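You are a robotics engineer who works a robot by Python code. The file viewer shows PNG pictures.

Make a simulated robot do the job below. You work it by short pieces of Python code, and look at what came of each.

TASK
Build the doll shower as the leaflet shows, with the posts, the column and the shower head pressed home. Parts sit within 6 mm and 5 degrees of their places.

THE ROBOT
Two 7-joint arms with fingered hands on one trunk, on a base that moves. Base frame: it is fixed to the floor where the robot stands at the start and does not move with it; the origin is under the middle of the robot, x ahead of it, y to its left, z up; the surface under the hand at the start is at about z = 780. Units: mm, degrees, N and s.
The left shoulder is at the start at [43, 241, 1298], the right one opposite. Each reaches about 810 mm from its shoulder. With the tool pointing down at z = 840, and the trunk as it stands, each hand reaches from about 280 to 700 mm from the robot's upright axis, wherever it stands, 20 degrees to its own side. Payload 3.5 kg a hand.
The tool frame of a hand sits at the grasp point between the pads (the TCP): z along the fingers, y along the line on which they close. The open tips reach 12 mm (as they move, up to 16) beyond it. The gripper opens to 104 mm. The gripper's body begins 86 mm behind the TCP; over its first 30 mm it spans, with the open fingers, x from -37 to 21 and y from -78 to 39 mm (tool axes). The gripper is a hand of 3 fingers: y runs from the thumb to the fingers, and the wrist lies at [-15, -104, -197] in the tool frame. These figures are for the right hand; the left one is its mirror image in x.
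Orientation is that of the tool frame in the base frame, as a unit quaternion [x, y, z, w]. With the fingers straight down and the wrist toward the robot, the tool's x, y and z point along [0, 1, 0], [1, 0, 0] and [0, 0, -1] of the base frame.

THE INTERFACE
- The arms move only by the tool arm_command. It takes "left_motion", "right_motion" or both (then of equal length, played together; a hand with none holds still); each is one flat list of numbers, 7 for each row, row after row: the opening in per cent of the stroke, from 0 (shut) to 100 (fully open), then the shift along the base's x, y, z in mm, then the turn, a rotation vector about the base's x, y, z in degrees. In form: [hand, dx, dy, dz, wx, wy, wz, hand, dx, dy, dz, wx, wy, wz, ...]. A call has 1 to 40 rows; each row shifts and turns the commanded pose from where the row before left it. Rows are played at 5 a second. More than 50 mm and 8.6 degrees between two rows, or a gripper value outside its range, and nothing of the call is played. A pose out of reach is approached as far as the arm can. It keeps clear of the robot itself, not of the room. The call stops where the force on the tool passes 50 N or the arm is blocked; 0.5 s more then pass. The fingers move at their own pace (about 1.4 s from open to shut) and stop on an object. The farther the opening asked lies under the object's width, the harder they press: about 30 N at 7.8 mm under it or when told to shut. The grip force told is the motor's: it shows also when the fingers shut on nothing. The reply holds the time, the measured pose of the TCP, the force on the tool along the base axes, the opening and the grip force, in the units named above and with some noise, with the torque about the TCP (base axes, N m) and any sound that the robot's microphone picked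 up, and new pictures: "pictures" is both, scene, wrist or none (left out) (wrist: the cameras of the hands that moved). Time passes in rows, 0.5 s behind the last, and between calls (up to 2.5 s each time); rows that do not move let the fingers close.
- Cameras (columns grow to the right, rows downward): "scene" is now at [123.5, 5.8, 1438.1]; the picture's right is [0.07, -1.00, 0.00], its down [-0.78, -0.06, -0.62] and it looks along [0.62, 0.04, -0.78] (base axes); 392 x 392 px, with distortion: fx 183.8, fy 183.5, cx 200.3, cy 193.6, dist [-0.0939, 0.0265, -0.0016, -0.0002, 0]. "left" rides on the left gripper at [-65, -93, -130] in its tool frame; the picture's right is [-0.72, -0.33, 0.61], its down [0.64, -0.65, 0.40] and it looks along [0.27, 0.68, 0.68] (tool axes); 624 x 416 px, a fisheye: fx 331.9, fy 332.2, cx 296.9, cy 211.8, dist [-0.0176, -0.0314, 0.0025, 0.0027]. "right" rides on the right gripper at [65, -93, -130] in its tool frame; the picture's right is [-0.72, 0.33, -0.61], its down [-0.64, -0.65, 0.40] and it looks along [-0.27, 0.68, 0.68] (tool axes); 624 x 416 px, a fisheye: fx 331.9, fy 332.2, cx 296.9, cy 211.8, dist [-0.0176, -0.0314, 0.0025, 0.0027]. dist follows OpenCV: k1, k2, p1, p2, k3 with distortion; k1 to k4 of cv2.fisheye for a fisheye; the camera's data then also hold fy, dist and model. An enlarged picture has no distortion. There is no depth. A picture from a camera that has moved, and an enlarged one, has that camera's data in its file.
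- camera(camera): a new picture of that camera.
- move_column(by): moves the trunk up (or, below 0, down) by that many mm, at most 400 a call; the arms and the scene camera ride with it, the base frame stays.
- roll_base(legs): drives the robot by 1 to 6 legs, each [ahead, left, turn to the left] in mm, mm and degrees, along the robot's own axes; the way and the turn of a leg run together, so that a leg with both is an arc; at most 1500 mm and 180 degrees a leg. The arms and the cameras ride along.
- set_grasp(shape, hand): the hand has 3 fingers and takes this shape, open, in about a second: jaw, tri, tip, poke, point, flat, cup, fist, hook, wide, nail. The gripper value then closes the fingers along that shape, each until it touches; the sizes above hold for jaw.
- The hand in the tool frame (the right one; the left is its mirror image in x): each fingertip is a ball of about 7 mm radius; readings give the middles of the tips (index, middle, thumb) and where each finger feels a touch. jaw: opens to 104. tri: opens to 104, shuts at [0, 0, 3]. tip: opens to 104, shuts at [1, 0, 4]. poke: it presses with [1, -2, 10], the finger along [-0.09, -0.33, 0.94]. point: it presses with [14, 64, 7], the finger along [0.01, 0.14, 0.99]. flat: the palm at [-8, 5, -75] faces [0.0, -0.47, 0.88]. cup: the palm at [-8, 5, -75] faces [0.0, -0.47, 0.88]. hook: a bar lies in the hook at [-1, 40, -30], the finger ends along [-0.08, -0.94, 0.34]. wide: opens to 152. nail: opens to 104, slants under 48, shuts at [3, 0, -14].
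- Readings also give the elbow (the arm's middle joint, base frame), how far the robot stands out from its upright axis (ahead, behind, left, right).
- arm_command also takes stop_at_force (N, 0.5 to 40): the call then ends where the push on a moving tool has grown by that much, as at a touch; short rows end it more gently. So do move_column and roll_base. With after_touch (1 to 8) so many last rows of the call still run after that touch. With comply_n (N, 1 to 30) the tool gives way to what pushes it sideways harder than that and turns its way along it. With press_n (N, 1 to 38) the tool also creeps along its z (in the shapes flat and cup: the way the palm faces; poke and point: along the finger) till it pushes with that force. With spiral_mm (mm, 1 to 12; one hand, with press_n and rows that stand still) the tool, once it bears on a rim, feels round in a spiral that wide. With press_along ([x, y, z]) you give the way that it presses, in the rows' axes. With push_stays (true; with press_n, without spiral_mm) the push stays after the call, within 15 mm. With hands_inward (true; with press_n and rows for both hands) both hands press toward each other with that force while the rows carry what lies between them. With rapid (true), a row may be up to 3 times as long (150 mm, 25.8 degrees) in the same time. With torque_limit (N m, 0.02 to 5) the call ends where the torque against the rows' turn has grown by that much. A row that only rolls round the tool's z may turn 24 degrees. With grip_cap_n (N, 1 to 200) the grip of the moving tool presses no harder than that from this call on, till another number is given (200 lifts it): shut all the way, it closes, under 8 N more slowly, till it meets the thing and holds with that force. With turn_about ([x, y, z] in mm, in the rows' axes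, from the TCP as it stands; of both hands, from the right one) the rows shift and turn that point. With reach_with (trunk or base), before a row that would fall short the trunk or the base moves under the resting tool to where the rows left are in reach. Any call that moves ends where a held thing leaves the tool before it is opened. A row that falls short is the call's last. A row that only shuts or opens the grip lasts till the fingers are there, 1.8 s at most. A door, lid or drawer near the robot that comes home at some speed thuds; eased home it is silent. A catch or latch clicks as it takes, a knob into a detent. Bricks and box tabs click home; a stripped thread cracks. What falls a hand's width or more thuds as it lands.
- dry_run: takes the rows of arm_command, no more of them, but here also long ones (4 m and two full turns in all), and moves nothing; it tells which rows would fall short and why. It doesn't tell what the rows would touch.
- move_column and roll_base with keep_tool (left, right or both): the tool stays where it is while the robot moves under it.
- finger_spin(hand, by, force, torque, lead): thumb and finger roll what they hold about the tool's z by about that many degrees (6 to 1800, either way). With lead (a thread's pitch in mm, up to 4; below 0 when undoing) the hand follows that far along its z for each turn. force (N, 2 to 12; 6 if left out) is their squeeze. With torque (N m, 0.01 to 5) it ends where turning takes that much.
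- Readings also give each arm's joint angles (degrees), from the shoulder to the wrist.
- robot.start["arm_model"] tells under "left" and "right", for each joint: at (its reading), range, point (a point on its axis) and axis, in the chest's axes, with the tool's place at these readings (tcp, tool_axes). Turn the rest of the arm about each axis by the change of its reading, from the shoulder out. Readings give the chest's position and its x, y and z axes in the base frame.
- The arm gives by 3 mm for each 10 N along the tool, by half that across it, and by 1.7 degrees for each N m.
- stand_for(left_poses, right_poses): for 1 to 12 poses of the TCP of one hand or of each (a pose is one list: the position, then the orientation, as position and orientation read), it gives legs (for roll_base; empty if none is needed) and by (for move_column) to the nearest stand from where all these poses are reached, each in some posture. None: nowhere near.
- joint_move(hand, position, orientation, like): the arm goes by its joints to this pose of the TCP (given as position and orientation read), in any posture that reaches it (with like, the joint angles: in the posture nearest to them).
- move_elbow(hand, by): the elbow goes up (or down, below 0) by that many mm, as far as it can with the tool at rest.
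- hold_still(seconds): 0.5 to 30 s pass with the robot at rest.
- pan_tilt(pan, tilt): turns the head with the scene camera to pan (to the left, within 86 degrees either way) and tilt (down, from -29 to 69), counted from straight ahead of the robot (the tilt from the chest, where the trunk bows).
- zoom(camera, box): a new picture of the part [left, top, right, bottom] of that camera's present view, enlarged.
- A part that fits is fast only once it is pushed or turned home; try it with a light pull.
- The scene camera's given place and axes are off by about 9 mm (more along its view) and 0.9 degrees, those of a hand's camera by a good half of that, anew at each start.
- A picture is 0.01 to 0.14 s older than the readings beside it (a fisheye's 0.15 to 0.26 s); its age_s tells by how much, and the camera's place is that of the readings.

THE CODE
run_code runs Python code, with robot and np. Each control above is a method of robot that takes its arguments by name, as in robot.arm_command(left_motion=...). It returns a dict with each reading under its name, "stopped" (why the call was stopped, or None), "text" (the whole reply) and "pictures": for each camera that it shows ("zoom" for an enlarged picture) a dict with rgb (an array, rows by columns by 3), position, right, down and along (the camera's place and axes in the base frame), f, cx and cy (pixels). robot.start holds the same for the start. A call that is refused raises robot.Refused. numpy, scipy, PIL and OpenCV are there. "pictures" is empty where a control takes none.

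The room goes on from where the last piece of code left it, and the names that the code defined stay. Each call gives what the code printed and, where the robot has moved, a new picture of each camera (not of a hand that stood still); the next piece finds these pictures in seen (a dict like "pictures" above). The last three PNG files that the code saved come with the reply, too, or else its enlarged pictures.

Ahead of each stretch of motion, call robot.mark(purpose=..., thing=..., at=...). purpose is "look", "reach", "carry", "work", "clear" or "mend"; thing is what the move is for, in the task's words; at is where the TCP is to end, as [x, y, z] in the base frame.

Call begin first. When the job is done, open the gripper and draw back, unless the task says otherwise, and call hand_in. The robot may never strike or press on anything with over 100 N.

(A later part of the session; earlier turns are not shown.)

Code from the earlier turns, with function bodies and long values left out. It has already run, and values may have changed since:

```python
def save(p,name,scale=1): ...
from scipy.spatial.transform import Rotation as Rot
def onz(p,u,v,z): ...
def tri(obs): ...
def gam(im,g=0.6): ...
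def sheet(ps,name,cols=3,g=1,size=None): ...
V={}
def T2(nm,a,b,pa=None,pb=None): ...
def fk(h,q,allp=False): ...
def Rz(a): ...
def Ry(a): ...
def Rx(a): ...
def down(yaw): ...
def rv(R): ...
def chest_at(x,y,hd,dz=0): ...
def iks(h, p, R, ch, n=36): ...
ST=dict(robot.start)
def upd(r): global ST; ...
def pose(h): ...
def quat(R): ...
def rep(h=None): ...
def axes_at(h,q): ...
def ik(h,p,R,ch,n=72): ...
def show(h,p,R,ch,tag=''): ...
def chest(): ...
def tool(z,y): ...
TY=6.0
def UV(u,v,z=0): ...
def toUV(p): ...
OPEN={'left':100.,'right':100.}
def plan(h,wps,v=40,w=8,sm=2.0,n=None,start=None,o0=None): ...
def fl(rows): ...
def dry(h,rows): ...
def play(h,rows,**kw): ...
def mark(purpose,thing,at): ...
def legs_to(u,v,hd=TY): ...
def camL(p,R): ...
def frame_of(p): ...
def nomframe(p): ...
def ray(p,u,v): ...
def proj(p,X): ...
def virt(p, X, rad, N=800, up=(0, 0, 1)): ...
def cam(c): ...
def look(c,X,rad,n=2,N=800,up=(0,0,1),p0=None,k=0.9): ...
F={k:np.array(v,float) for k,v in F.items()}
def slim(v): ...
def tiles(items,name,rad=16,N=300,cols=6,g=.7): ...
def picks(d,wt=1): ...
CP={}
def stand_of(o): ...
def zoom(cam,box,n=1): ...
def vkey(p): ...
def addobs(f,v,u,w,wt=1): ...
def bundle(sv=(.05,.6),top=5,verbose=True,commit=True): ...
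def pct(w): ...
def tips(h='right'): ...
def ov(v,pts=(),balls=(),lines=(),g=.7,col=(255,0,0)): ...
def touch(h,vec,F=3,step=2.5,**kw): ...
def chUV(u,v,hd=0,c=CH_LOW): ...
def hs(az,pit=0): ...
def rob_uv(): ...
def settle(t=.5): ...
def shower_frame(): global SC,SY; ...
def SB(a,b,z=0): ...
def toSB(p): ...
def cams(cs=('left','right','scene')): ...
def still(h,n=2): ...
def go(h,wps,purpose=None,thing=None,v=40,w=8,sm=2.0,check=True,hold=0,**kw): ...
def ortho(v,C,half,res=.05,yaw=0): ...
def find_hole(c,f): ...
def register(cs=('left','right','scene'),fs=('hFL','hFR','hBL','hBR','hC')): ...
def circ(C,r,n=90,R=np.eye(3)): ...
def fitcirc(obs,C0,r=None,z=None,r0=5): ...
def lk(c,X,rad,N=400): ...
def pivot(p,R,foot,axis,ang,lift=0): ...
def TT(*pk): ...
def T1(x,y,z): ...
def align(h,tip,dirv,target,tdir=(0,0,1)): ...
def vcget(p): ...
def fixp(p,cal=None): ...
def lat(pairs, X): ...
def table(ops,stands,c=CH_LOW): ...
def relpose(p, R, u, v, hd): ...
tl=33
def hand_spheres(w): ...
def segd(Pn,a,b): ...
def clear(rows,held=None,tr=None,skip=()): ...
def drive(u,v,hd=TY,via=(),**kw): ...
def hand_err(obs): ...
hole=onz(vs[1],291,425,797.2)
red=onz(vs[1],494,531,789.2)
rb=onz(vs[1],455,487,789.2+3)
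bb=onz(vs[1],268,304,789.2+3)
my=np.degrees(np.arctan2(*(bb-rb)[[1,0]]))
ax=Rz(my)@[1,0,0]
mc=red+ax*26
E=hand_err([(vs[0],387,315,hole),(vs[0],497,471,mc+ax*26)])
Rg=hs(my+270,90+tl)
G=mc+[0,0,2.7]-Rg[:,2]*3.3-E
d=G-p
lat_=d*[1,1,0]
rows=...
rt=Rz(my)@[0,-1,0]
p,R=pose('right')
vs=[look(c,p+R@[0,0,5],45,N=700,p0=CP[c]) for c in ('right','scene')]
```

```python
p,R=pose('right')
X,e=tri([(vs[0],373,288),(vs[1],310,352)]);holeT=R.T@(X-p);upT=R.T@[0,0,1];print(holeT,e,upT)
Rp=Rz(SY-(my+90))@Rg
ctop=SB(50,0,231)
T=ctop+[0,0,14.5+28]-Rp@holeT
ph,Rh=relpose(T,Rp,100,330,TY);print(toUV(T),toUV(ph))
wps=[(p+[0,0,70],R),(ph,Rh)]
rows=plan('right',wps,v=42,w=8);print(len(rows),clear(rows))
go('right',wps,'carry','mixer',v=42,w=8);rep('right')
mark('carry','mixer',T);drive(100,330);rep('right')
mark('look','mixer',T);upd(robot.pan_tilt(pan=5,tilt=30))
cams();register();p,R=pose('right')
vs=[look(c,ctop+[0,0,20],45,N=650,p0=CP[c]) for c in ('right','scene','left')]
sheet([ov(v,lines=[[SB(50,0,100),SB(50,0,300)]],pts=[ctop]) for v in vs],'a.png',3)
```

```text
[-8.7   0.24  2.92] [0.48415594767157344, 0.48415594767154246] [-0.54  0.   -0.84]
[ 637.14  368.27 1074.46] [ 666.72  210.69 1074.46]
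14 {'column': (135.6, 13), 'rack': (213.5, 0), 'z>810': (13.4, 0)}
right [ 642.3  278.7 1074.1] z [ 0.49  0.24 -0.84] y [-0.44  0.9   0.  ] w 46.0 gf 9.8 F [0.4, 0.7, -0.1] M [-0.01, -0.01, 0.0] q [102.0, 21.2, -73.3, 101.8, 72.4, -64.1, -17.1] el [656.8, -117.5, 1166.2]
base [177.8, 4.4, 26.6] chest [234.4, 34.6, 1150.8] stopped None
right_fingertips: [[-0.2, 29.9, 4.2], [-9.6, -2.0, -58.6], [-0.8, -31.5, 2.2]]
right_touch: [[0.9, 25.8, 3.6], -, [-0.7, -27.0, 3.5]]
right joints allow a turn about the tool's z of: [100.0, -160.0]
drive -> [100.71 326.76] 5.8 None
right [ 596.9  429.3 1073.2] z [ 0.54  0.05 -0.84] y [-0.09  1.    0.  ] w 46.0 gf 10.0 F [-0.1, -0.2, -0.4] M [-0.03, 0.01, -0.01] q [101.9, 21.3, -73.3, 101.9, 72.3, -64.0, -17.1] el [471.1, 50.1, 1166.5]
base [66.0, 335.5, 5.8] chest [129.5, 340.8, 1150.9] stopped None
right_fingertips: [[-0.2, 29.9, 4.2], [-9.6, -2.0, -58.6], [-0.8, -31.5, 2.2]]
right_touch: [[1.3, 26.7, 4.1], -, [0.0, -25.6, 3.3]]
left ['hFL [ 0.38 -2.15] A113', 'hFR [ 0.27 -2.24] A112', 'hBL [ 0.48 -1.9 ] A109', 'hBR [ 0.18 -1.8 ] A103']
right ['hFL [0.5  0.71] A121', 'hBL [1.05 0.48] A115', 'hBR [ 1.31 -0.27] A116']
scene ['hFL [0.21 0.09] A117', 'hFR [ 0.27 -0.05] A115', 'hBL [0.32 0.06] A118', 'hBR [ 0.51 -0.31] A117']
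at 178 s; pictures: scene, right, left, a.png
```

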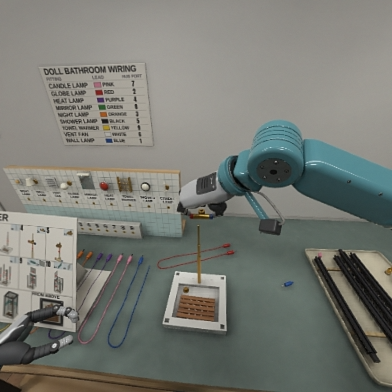

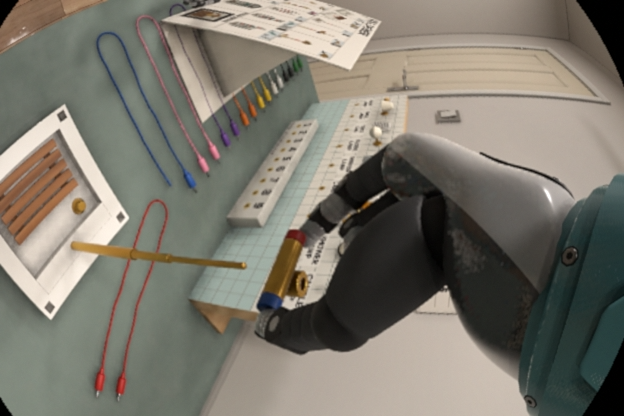

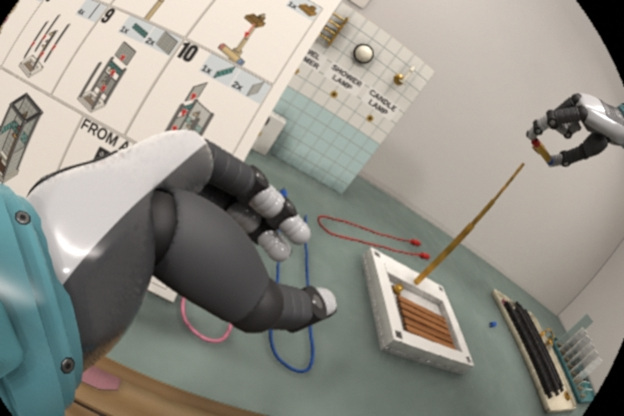

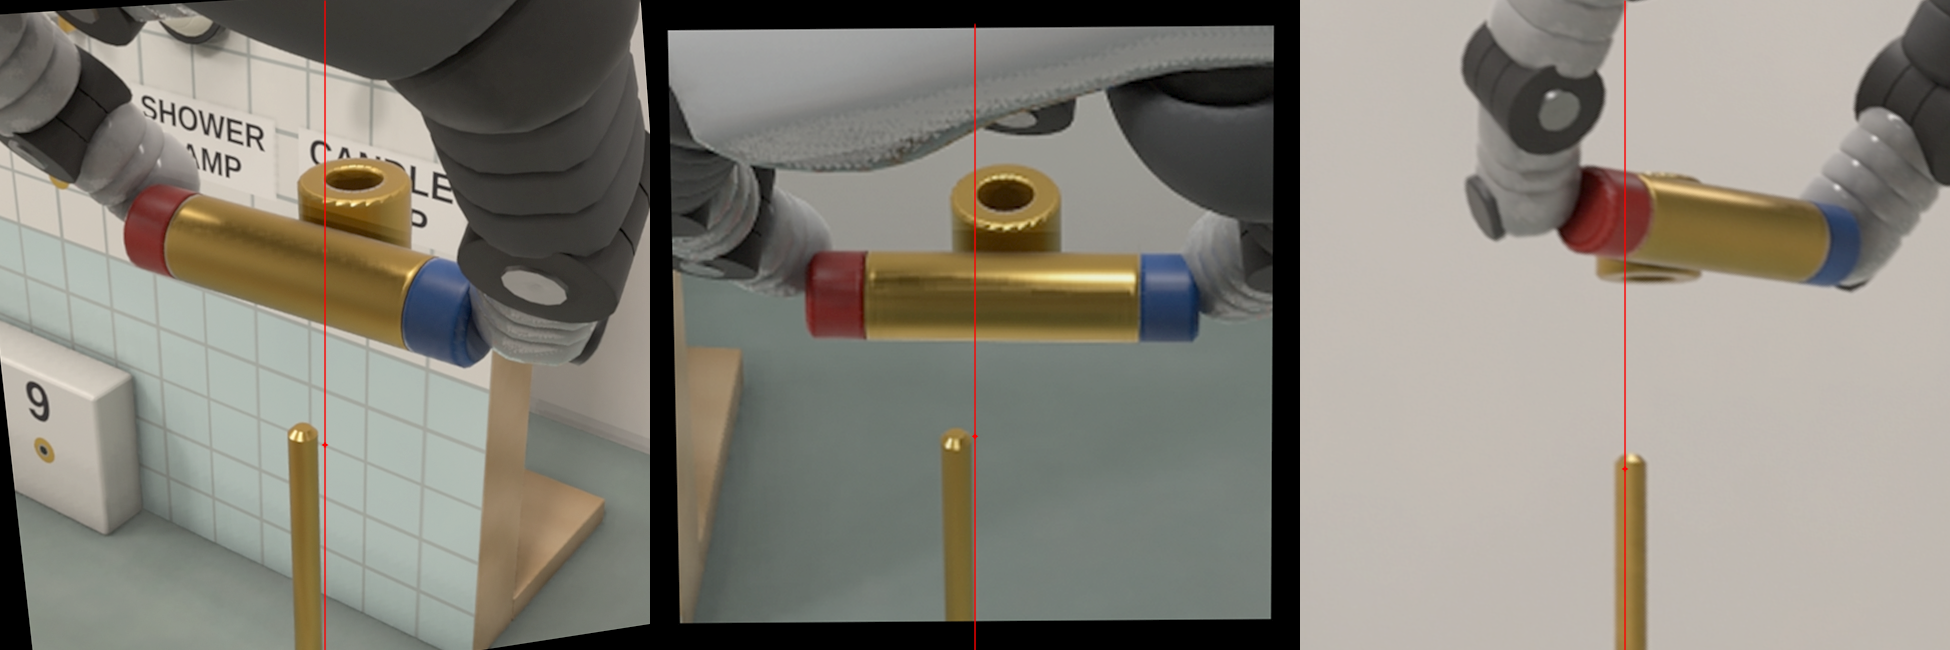

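```python
bundle((.02,1.0),verbose=False);shower_frame()
ct,e=tri([(vs[0],303,427),(vs[1],305,434),(vs[2],330,455)]);print('col top',toSB(ct),e)
ht,e=tri([(vs[0],355,179),(vs[1],356,194)]);print('hole top',toSB(ht),e)
hb=ray(vs[2],349,276);o,d=hb;t=((ht-o)[:2]@d[:2])/(d[:2]@d[:2]);hb=o+d*t;print('hole bottom',toSB(hb))
r1,e=tri([(vs[0],181,235),(vs[1],217,296),(vs[2],338,214)]);print('red ring',toSB(r1),e)
b1,e=tri([(vs[0],420,303),(vs[1],489,298),(vs[2],515,243)]);print('blue ring',toSB(b1),e)
dv=toSB(r1)-toSB(b1);print('yaw',np.degrees(np.arctan2(-dv[0],dv[1])),'roll',np.degrees(np.arctan2(dv[2],dv[1])))
cdir=(ct-SB(50,0,0));cdir/=np.linalg.norm(cdir);print(Rz(-SY)@cdir*57.3)
save(np.zeros((8,8,3),np.uint8),'a.png')
```

```text
cost 73.0 evid 420.5 [('dkFR', 'scene', 0.99), ('b2R', 'scene', 0.82), ('t1R', 'right', 0.73), ('hFR', 'scene', 0.72), ('gR', 'scene', 0.69)]
col top [ 47.81   2.68 232.37] [0.13405810742471064, 0.06077955130164858, 0.11903583220164633]
hole top [ 50.56  -4.1  272.31] [0.13833810844474947, 0.1383381084449281]
hole bottom [ 50.81  -3.84 258.08]
red ring [ 36.02  13.01 264.14] [0.7388039426451993, 0.6845465536908478, 1.2371622432266005]
blue ring [ 38.29 -23.11 264.64] [0.7928153490695496, 0.7930680066768235, 1.4977119781737909]
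yaw 3.597849982978142 roll -0.7797338945094782
[-0.54  0.66 57.29]
at 178 s; pictures: a.png
```

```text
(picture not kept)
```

```python
def linedir(obs):
    Ns=[]
    for v,a,b in obs:
        n=np.cross(ray(v,*a)[1],ray(v,*b)[1]);Ns.append(n/np.linalg.norm(n))
    u,s,vt=np.linalg.svd(np.array(Ns));return vt[-1],np.degrees(np.array(Ns)@vt[-1])
bd,e=linedir([(vs[0],(182,234),(419.5,302.5)),(vs[1],(217,295),(490,297.5)),(vs[2],(336,213.5),(514,242.5))])
bl=Rz(-SY)@bd;bl*=np.sign(bl[1]);yw=np.degrees(np.arctan2(-bl[0],bl[1]));print('yaw',yw,'roll',np.degrees(np.arcsin(bl[2])),e)
p,R=pose('right');Q_=Rz(-yw)@Rot.align_vectors([cdir],[[0,0,1]])[0].as_matrix()
hb_=ht-[0,0,14.3]
p1=ct+cdir*3+Q_@(p-hb_)
go('right',[(p1+[0,0,6],Q_@R),(p1,Q_@R,0,4)],'carry','mixer',v=10,sm=1,hold=3);rep('right')
cams()
vs=[look(c,ct+[0,0,6],20,N=600,p0=CP[c]) for c in ('right','scene','left')]
sheet([ov(v,lines=[[ct-cdir*30,ct+cdir*30]]) for v in vs],'a.png',3)
```

```text
yaw 3.742374227273324 roll -0.7273124296123171 [ 0.01 -0.01 -0.  ]
right [ 591.7  436.2 1050.9] z [ 0.55  0.01 -0.83] y [-0.03  1.   -0.01] w 44.9 gf 10.4 F [0.7, -0.4, 0.0] M [-0.01, 0.02, 0.04] q [100.5, 19.7, -75.9, 103.9, 65.2, -64.9, -9.5] el [472.8, 62.0, 1157.9]
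base [66.0, 335.8, 5.8] chest [129.5, 341.3, 1150.9] stopped None
left_mean force: [-0.2, 0.07, 0.0]
right_mean force: [0.07, -0.07, -0.21]
right_fingertips: [[-0.2, 29.9, 4.2], [-9.6, -2.0, -58.6], [-0.3, -32.6, 2.6]]
right_touch: [[1.4, 24.5, 4.4], -, [-0.3, -26.8, 3.0]]
right joints allow a turn about the tool's z of: [90.0, -160.0]
at 179 s; pictures: scene, right, a.png
```

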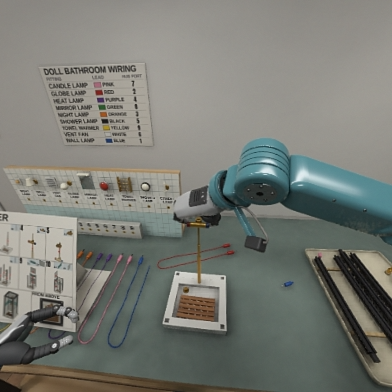

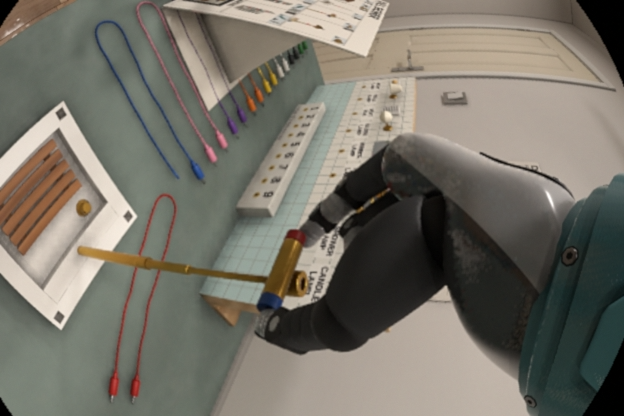

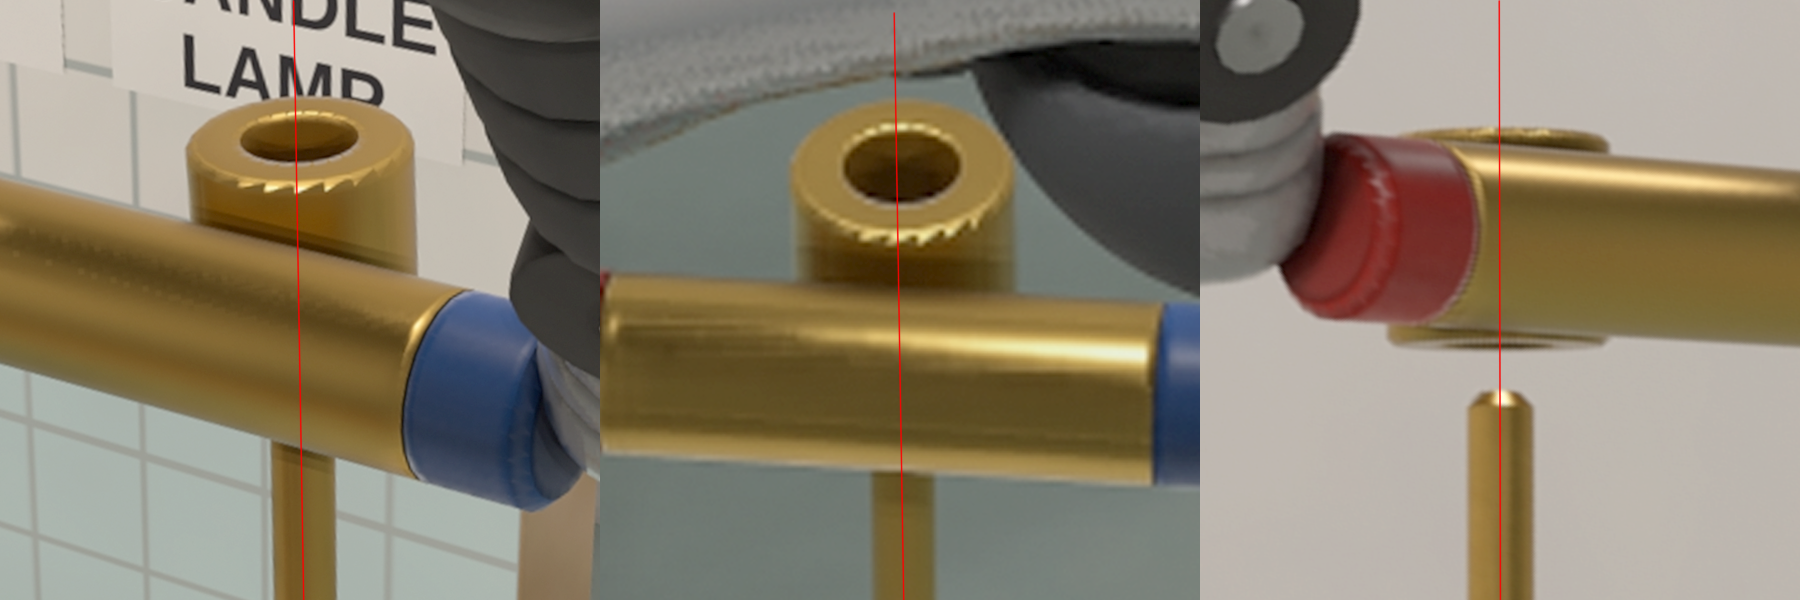

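```python
p,R=pose('right');mark('carry','mixer',p-cdir*112)
touch('right',-cdir*65,F=2.5,step=5);play('right',still('right',1));rep('right');print(pose('right')[0]-p)
cams()
st2=ct-cdir*66
vs=[look(c,st2+[0,0,6],20,N=600,p0=CP[c]) for c in ('right','scene','left')]
sheet([ov(v,lines=[[st2-cdir*30,st2+cdir*30]]) for v in vs],'a.png',3)
```

```text
STOPPED: stopped in row 13 (right hand): the held thing left the tool; the commanded pose is now the measured one
right [593.  434.7 993.4] z [ 0.56  0.01 -0.83] y [-0.03  1.   -0.01] w 0.0 gf 9.8 F [-0.6, 0.1, 1.4] M [0.0, 0.05, -0.01] q [94.0, 20.7, -79.3, 105.7, 57.4, -61.0, -7.9] el [471.5, 54.6, 1117.7]
base [66.0, 335.8, 5.8] chest [129.5, 341.3, 1150.9] stopped None
left_mean force: [0.39, -0.01, -0.1]
right_mean force: [0.01, -0.4, -0.14]
right_fingertips: [[2.2, 1.6, 4.2], [-8.9, -2.8, -49.2], [0.3, -5.0, 3.4]]
right joints allow a turn about the tool's z of: [130.0, -170.0]
[  1.3  -1.5 -57.5]
at 186 s; pictures: scene, right, a.png
```

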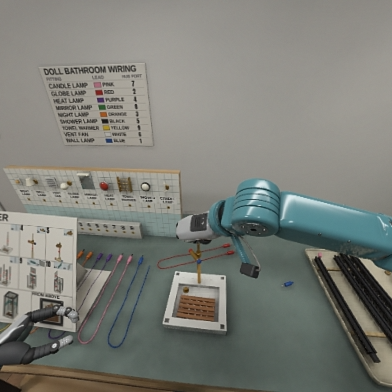

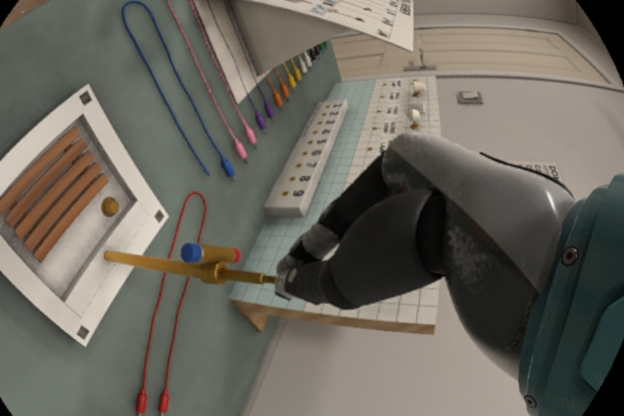

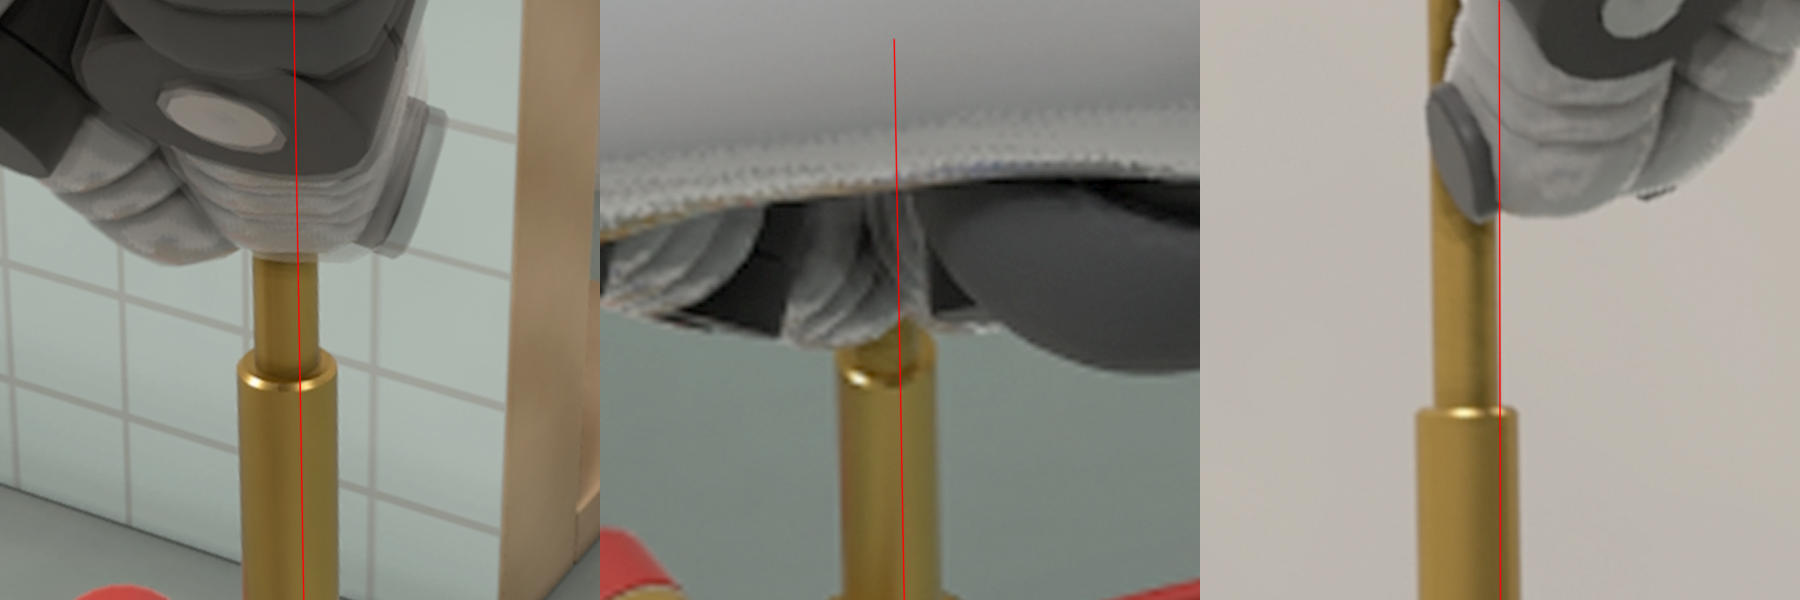

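```python
print([l for l in ST['text'].split('\n') if 'heard' in l])
p,R=pose('right');fw=Rz(SY)@[1,0,0]
mark('mend','mixer',p-fw*45+[0,0,10])
play('right',[[pct(6),*(-fw*3),0,0,0],[pct(15),*(-fw*8),0,0,0],[pct(25),*(-fw*16+[0,0,4]),0,0,0],[pct(30),*(-fw*18+[0,0,6]),0,0,0]]+[[pct(30),0,0,0,0,0,0]]*3);rep('right')
cams();register()
vs=[look(c,SB(50,0,128),45,N=600,p0=CP[c]) for c in ('right','scene','left')]
v2=[look(c,ct,15,N=600,p0=CP[c]) for c in ('right','scene','left')]
sheet([ov(v,lines=[[SB(50,0,0),ct]]) for v in vs+v2],'a.png',3)
```

```text
[]
right [ 548.9  432.  1003.2] z [ 0.55  0.01 -0.83] y [-0.03  1.   -0.01] w 27.7 gf 0.1 F [0.7, -0.2, -0.8] M [-0.01, -0.02, 0.0] q [94.5, 21.4, -78.5, 115.3, 54.8, -66.8, 0.1] el [468.8, 52.5, 1122.3]
base [66.0, 335.8, 5.8] chest [129.4, 341.3, 1150.9] stopped None
left_mean force: [0.01, 0.09, 0.27]
right_mean force: [-0.38, 0.03, 0.32]
right_fingertips: [[-0.4, 22.3, 3.6], [-8.6, -3.8, -46.9], [-0.1, -22.7, 3.0]]
right joints allow a turn about the tool's z of: [80.0, -180.0]
left ['hFL [ 0.06 -0.18] A113', 'hFR [ 0.02 -0.16] A117', 'hBL [ 0.02 -0.02] A109', 'hBR [-0.22  0.26] A102']
right ['hFL [-0.25 -0.19] A120', 'hBL [-0.1  -0.32] A114', 'hBR [-0.07 -0.5 ] A117']
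scene ['hFL [0.08 0.09] A118', 'hFR [0.09 0.08] A115', 'hBL [0.05 0.1 ] A118', 'hBR [ 0.14 -0.  ] A118']
at 188 s; pictures: scene, right, a.png
```

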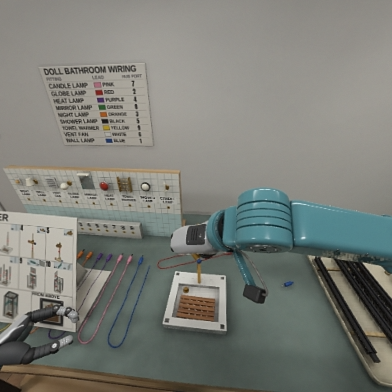

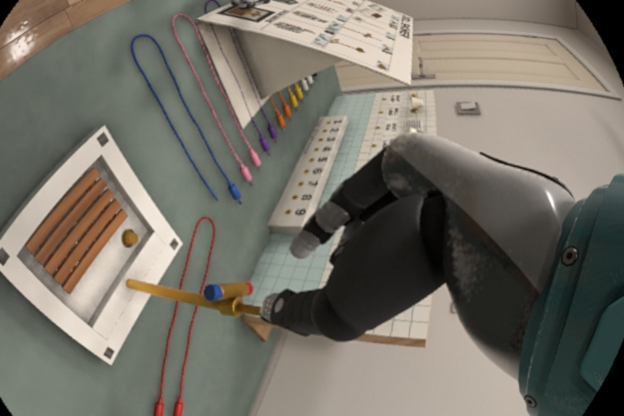

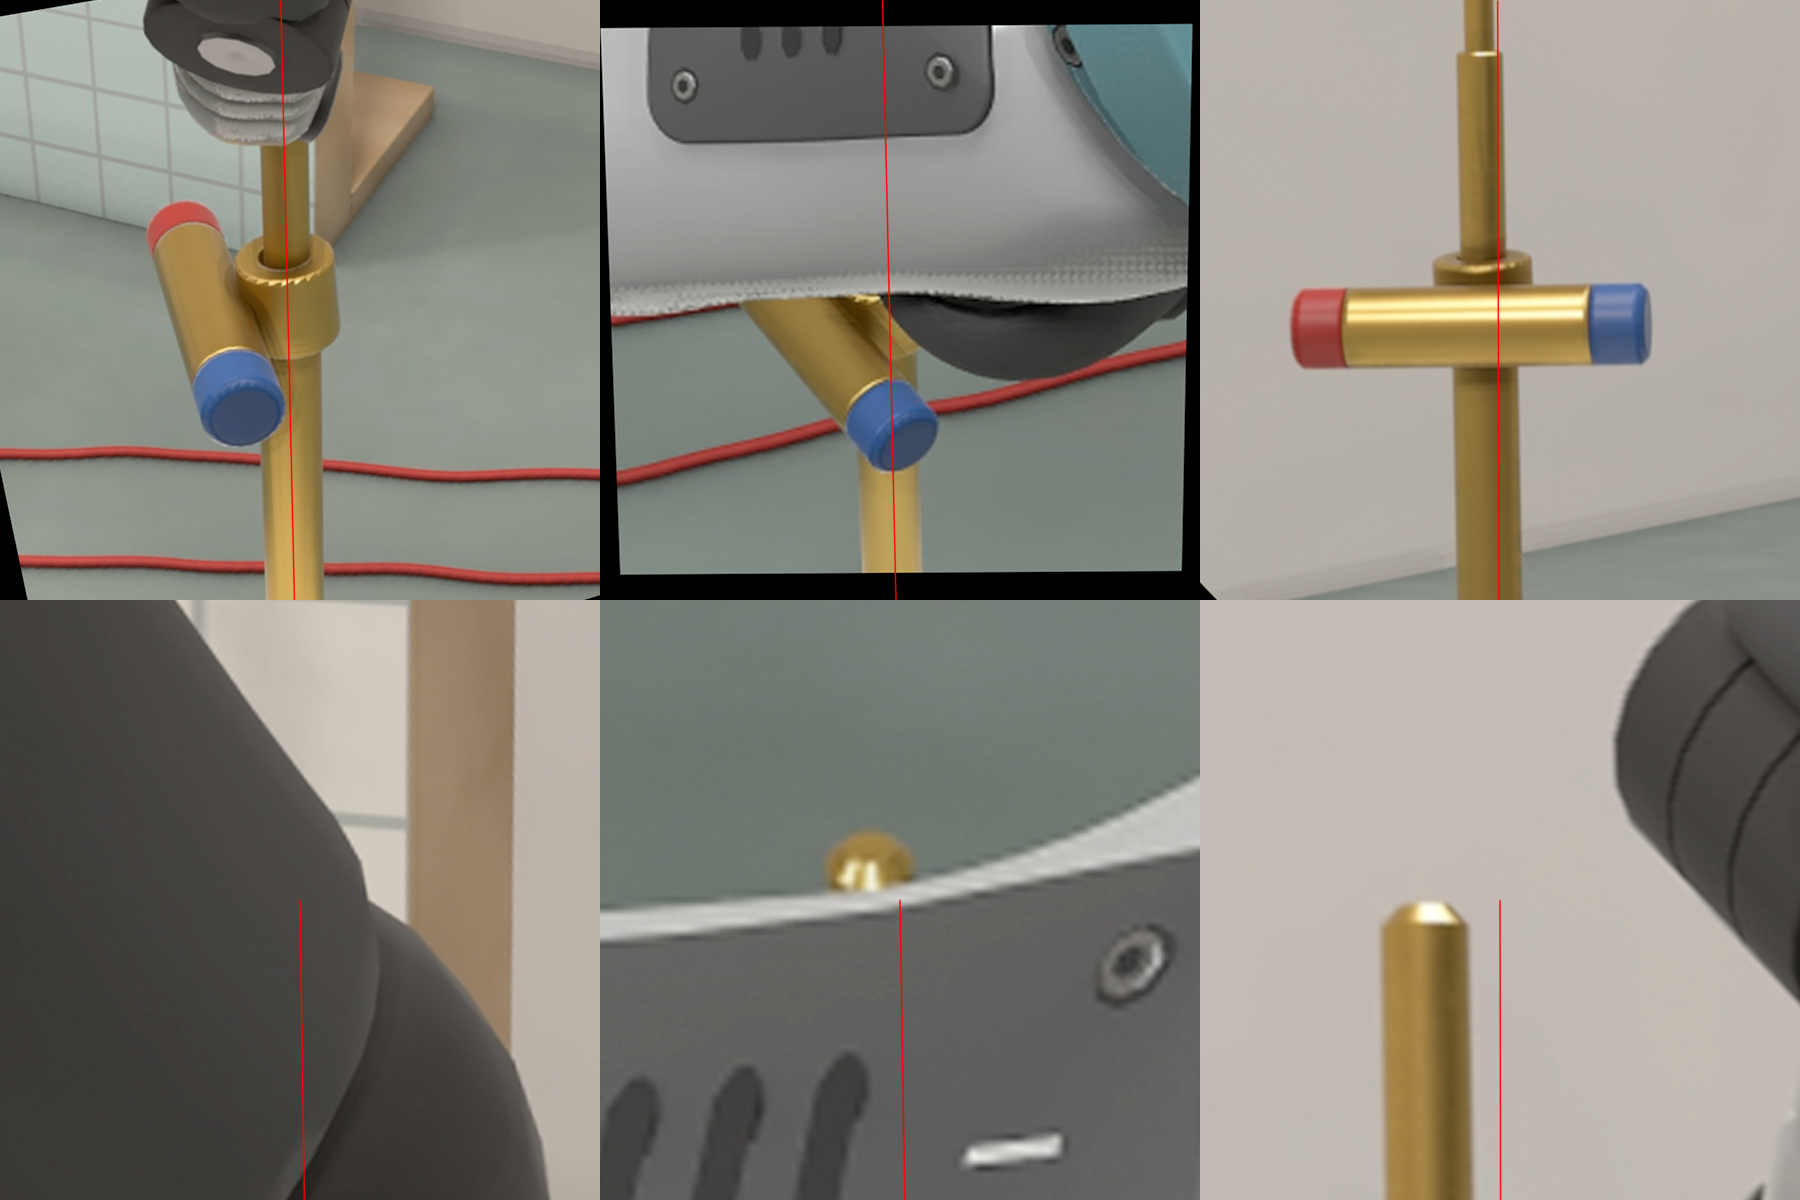

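```python
bundle((.02,1.0),verbose=False);shower_frame()
cc,e=tri([(vs[0],286,258),(vs[2],283,259)]);print('collar top',toSB(cc),e)
be,e=tri([(vs[0],243,414),(vs[1],299,437),(vs[2],448,323)]);print('blue end',toSB(be),e)
bd,e=linedir([(vs[0],(183,236),(236,390)),(vs[2],(100,328),(440,324))]);bl=Rz(-SY)@bd;bl*=np.sign(bl[1]);yw=np.degrees(np.arctan2(-bl[0],bl[1]));print(yw,bl)
C=toSB(cc);zb=toSB(be)[2];C[2]=zb
Rq=Rz(SY)@hs(180,123)
half=20
def thumb_at(az,r): return SB(*(C+r*np.array([np.cos(np.radians(az)),np.sin(np.radians(az)),0])))-Rq@[0,-half,3.2]
a0=180+yw+38
wps=[(thumb_at(a0-16,40)+[0,0,25],Rq,pct(2*half-14)),(thumb_at(a0-14,35),Rq,None,12)]
rows=plan('right',wps,v=20);print(clear(rows))
go('right',wps,'mend','mixer',v=20,hold=2);rep('right')
cams()
vs=[look(c,SB(35,5,128),45,N=600,p0=CP[c]) for c in ('right','left')]
sheet([ov(v,balls=[(t,7) for t in tips()]) for v in vs],'a.png',2)
```

```text
cost 73.7 evid 434.9 [('dkFR', 'scene', 0.99), ('b2R', 'scene', 0.82), ('hFR', 'scene', 0.74), ('t1R', 'right', 0.73), ('gR', 'scene', 0.69)]
collar top [ 50.64   2.8  134.28] [0.011459038440673287, 0.011459038440653633]
blue end [ 23.12  -3.23 127.11] [0.3070939899578643, 1.0334029371206637, 0.768520106355777]
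-52.1945167362026 [ 0.79  0.61 -0.03]
{'column': (21.8, 7), 'rack': (728.5, 0), 'z>810': (109.5, 7)}
right [569.5 469.8 933.5] z [ 0.55  0.05 -0.84] y [-0.09  1.   -0.  ] w 25.6 gf 0.0 F [-0.2, 0.3, 0.0] M [-0.01, 0.0, 0.02] q [87.0, 16.3, -83.2, 104.4, 48.9, -56.9, -6.1] el [470.0, 78.6, 1083.7]
base [66.0, 335.8, 5.8] chest [129.5, 341.3, 1150.9] stopped None
left_mean force: [-0.29, 0.1, 0.0]
right_mean force: [-0.2, -0.24, 0.18]
right_fingertips: [[0.4, 20.2, 4.8], [-8.6, -3.8, -46.9], [-0.7, -20.5, 3.1]]
right joints allow a turn about the tool's z of: [130.0, -130.0]
at 190 s; pictures: scene, right, a.png
```

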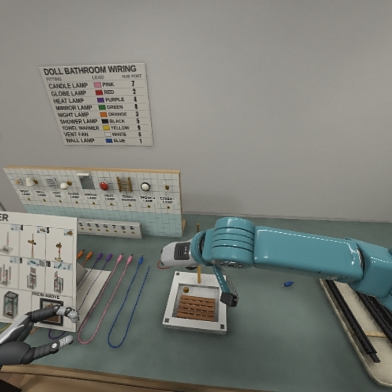

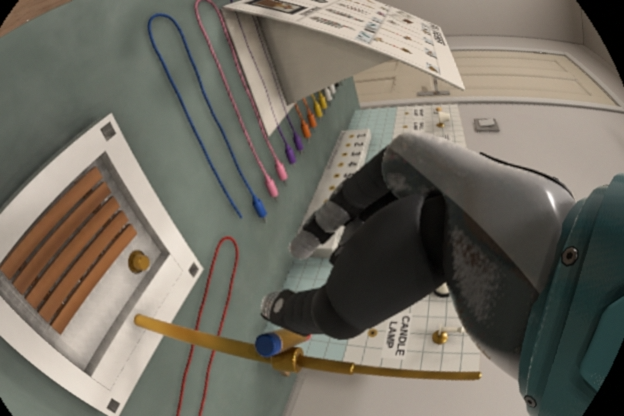

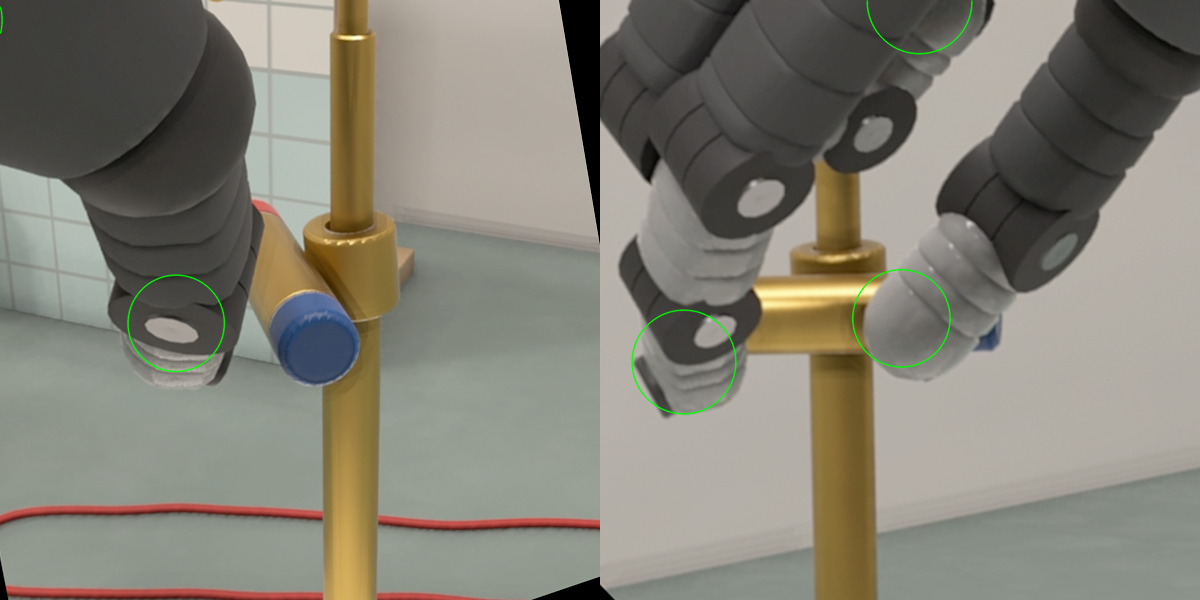

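```python
wps=[(thumb_at(a,r),Rq) for a,r in [(160,33),(172,32.5),(184,32.5),(196,32.5),(206,32.5),(214,32.5)]]
go('right',wps,'mend','mixer',v=3.5,sm=1.5,hold=2,stop_at_force=2.5);rep('right')
cams()
vs=[look(c,SB(40,0,128),45,N=600,p0=CP[c]) for c in ('right','scene','left')]
sheet([ov(v) for v in vs],'a.png',3)
```

```text
right [575.5 435.9 933.1] z [ 0.54  0.05 -0.84] y [-0.09  1.    0.  ] w 25.6 gf 0.1 F [-0.2, -0.6, -0.5] M [0.03, -0.02, -0.01] q [87.5, 22.6, -83.5, 108.4, 51.1, -55.0, -7.9] el [465.7, 43.3, 1086.3]
base [66.0, 335.8, 5.8] chest [129.4, 341.3, 1151.2] stopped None
left_mean force: [-0.04, -0.44, -0.23]
right_mean force: [0.28, -0.11, 0.1]
right_fingertips: [[0.4, 20.2, 4.8], [-8.6, -3.8, -46.9], [-0.7, -20.5, 3.1]]
right joints allow a turn about the tool's z of: [130.0, -180.0]
at 193 s; pictures: scene, right, a.png
```

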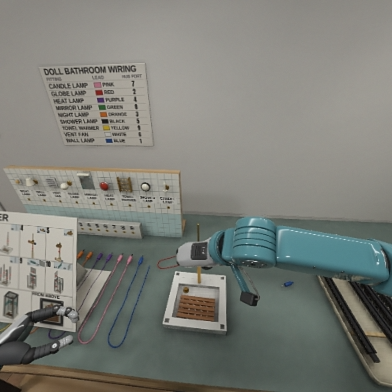

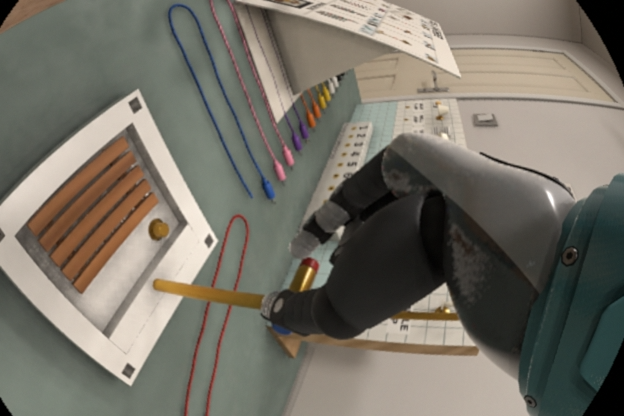

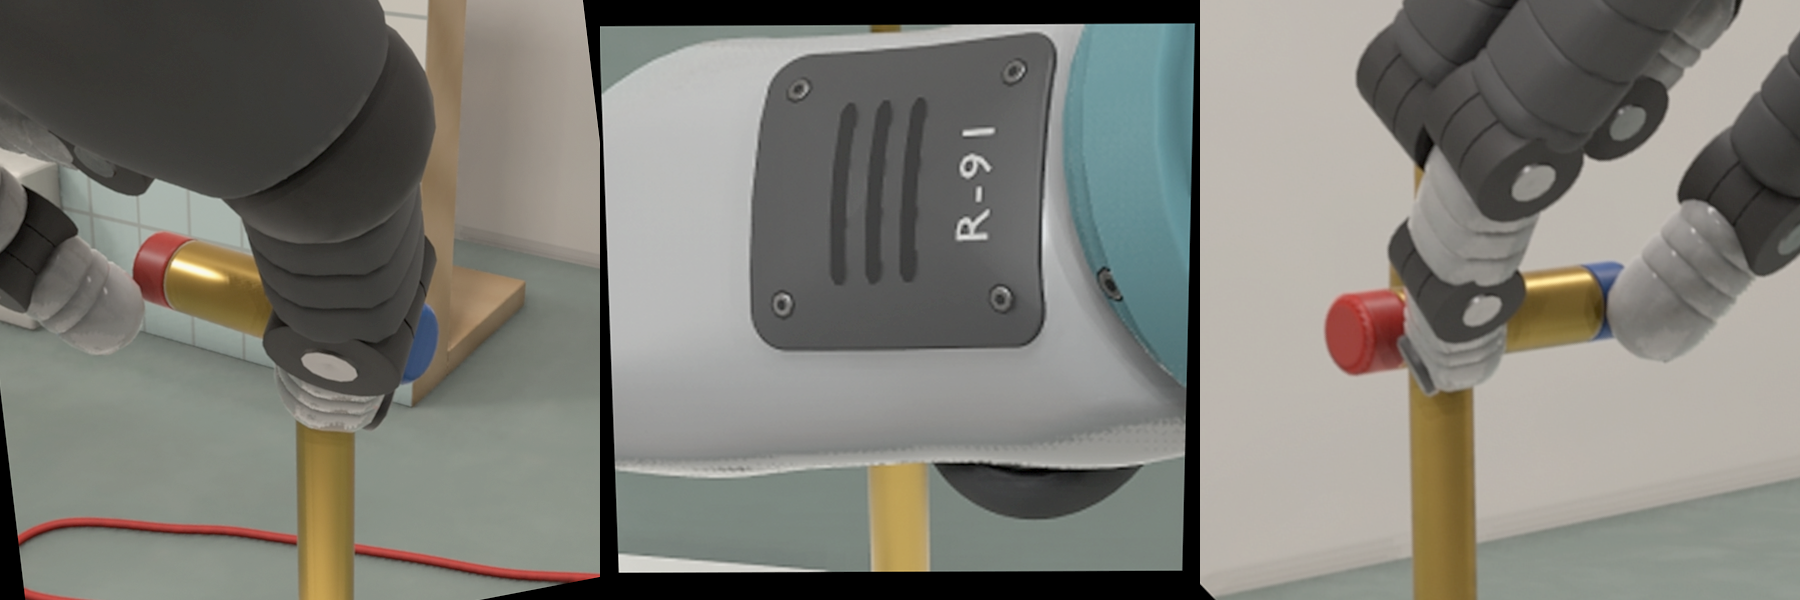

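```python
def yawof(obs):
    bd,e=linedir(obs);bl=Rz(-SY)@bd;bl*=np.sign(bl[1]);return np.degrees(np.arctan2(-bl[0],bl[1])),np.degrees(np.arcsin(bl[2]))
print(yawof([(vs[0],(180,272),(412,342)),(vs[2],(165,333),(412,300))]))
re_,e=tri([(vs[0],152,265),(vs[2],147,334)]);print(toSB(re_),e)
print(toSB(pose('right')[0]),[toSB(t) for t in tips()])
```

```text
(np.float64(-6.190450830089241), np.float64(-1.4108732170849325))
[ 41.44  29.4  125.99] [0.5388312434142315, 0.538831243414449]
[ 21.68   4.52 129.65] [array([ 23.9 ,  24.73, 125.46]), array([  3.26,   0.55, 173.61]), array([ 24.03, -15.97, 127.39])]
at 193 s; pictures: none, as the robot has not moved
```

```python
p,R=pose('right');mark('mend','mixer',p+fw*2.4)
play('right',[[OPEN['right'],*(fw*.6),0,0,0]]*4+still('right',2),stop_at_force=1.5);rep('right')
p,R=pose('right')
go('right',[(p-fw*12,R,None,5),(p-fw*40+[0,-15,10],R,None,15)],'clear','mixer',sm=1,hold=2)
cams();register()
vs=[look(c,SB(40,2,128),40,N=600,p0=CP[c]) for c in ('right','scene','left')]
sheet([ov(v,lines=[[SB(39,28.5,127),SB(39,-23.5,127)]]) for v in vs],'a.png',3)
```

```text
right [577.9 436.7 933.6] z [ 0.54  0.05 -0.84] y [-0.09  1.    0.  ] w 25.6 gf 0.1 F [-0.5, 0.6, -0.6] M [0.01, 0.0, -0.01] q [87.5, 22.5, -83.5, 107.8, 51.4, -54.8, -8.3] el [465.8, 46.2, 1088.2]
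base [66.0, 335.8, 5.8] chest [129.4, 341.3, 1151.2] stopped None
left_mean force: [0.04, 0.49, 0.12]
right_mean force: [-0.32, -0.05, -0.27]
right_fingertips: [[0.4, 20.2, 4.8], [-8.6, -3.8, -46.9], [-0.7, -20.5, 3.1]]
right joints allow a turn about the tool's z of: [130.0, -180.0]
left ['hFL [ 0.15 -0.05] A114', 'hFR [0.07 0.09] A117', 'hBL [-0.03  0.14] A108', 'hBR [-0.14  0.47] A103']
right ['hFL [0.3  0.28] A120', 'hFR [-0.01 -0.29] A115', 'hBL [ 0.72 -0.16] A113', 'hBR [ 0.49 -0.62] A118']
scene ['hFL [-0.03 -0.05] A118', 'hFR [-0.02 -0.05] A115']
at 196 s; pictures: scene, right, a.png
```

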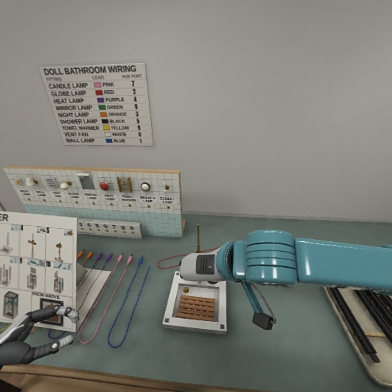

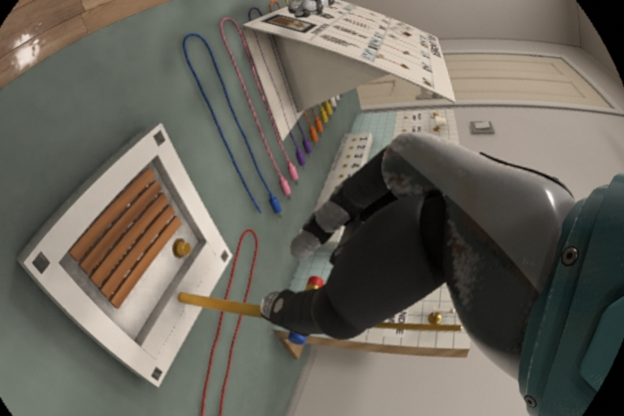

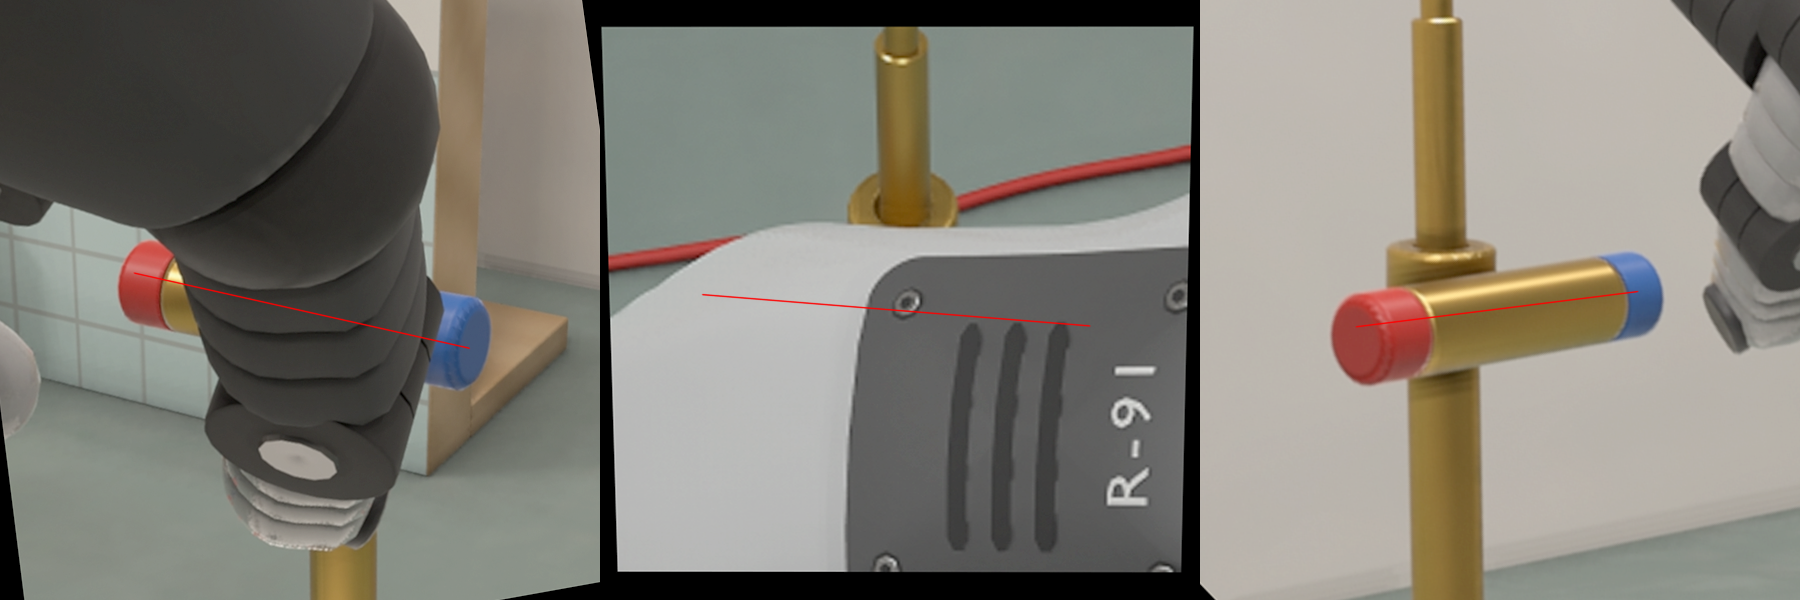

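```python
mark('look','soap dish',pose('right')[0]);upd(robot.pan_tilt(pan=-28,tilt=38))
cams()
V['dish','s']=look('scene',UV(491,-280,789),25,N=700,p0=CP['scene'])
dc=[]
for a,b in [((203,107),(95,180)),((108,309),(111,342)),((247,365),(268,338)),((340,165),(246,168))]:
    X,e=tri([(V['dish','r'],*a),(V['dish','l'],*b)]);dc.append(X);print(toUV(X),np.round(e,2))
dc=np.array(dc);print([np.linalg.norm(dc[i]-dc[(i+1)%4]) for i in range(4)],toUV(F['dishh']))
sheet([ov(V['dish','s'],lines=[dc[[0,1,2,3,0]]],pts=[F['dishh']]),ov(look('scene',UV(712,-292,805),45,N=700,p0=CP['scene']))],'a.png',2)
```

```text
[ 514.08 -288.39  790.01] [0. 0.]
[ 499.1  -261.51  793.81] [0.66 0.66]
[ 482.52 -271.52  791.36] [0.16 0.16]
[ 496.69 -297.61  790.35] [0.07 0.07]
[np.float64(31.00953750684363), np.float64(19.521549402246766), np.float64(29.707904489236565), np.float64(19.6901085510289)] [ 485.36 -287.4   794.2 ]
at 197 s; pictures: scene, a.png
```

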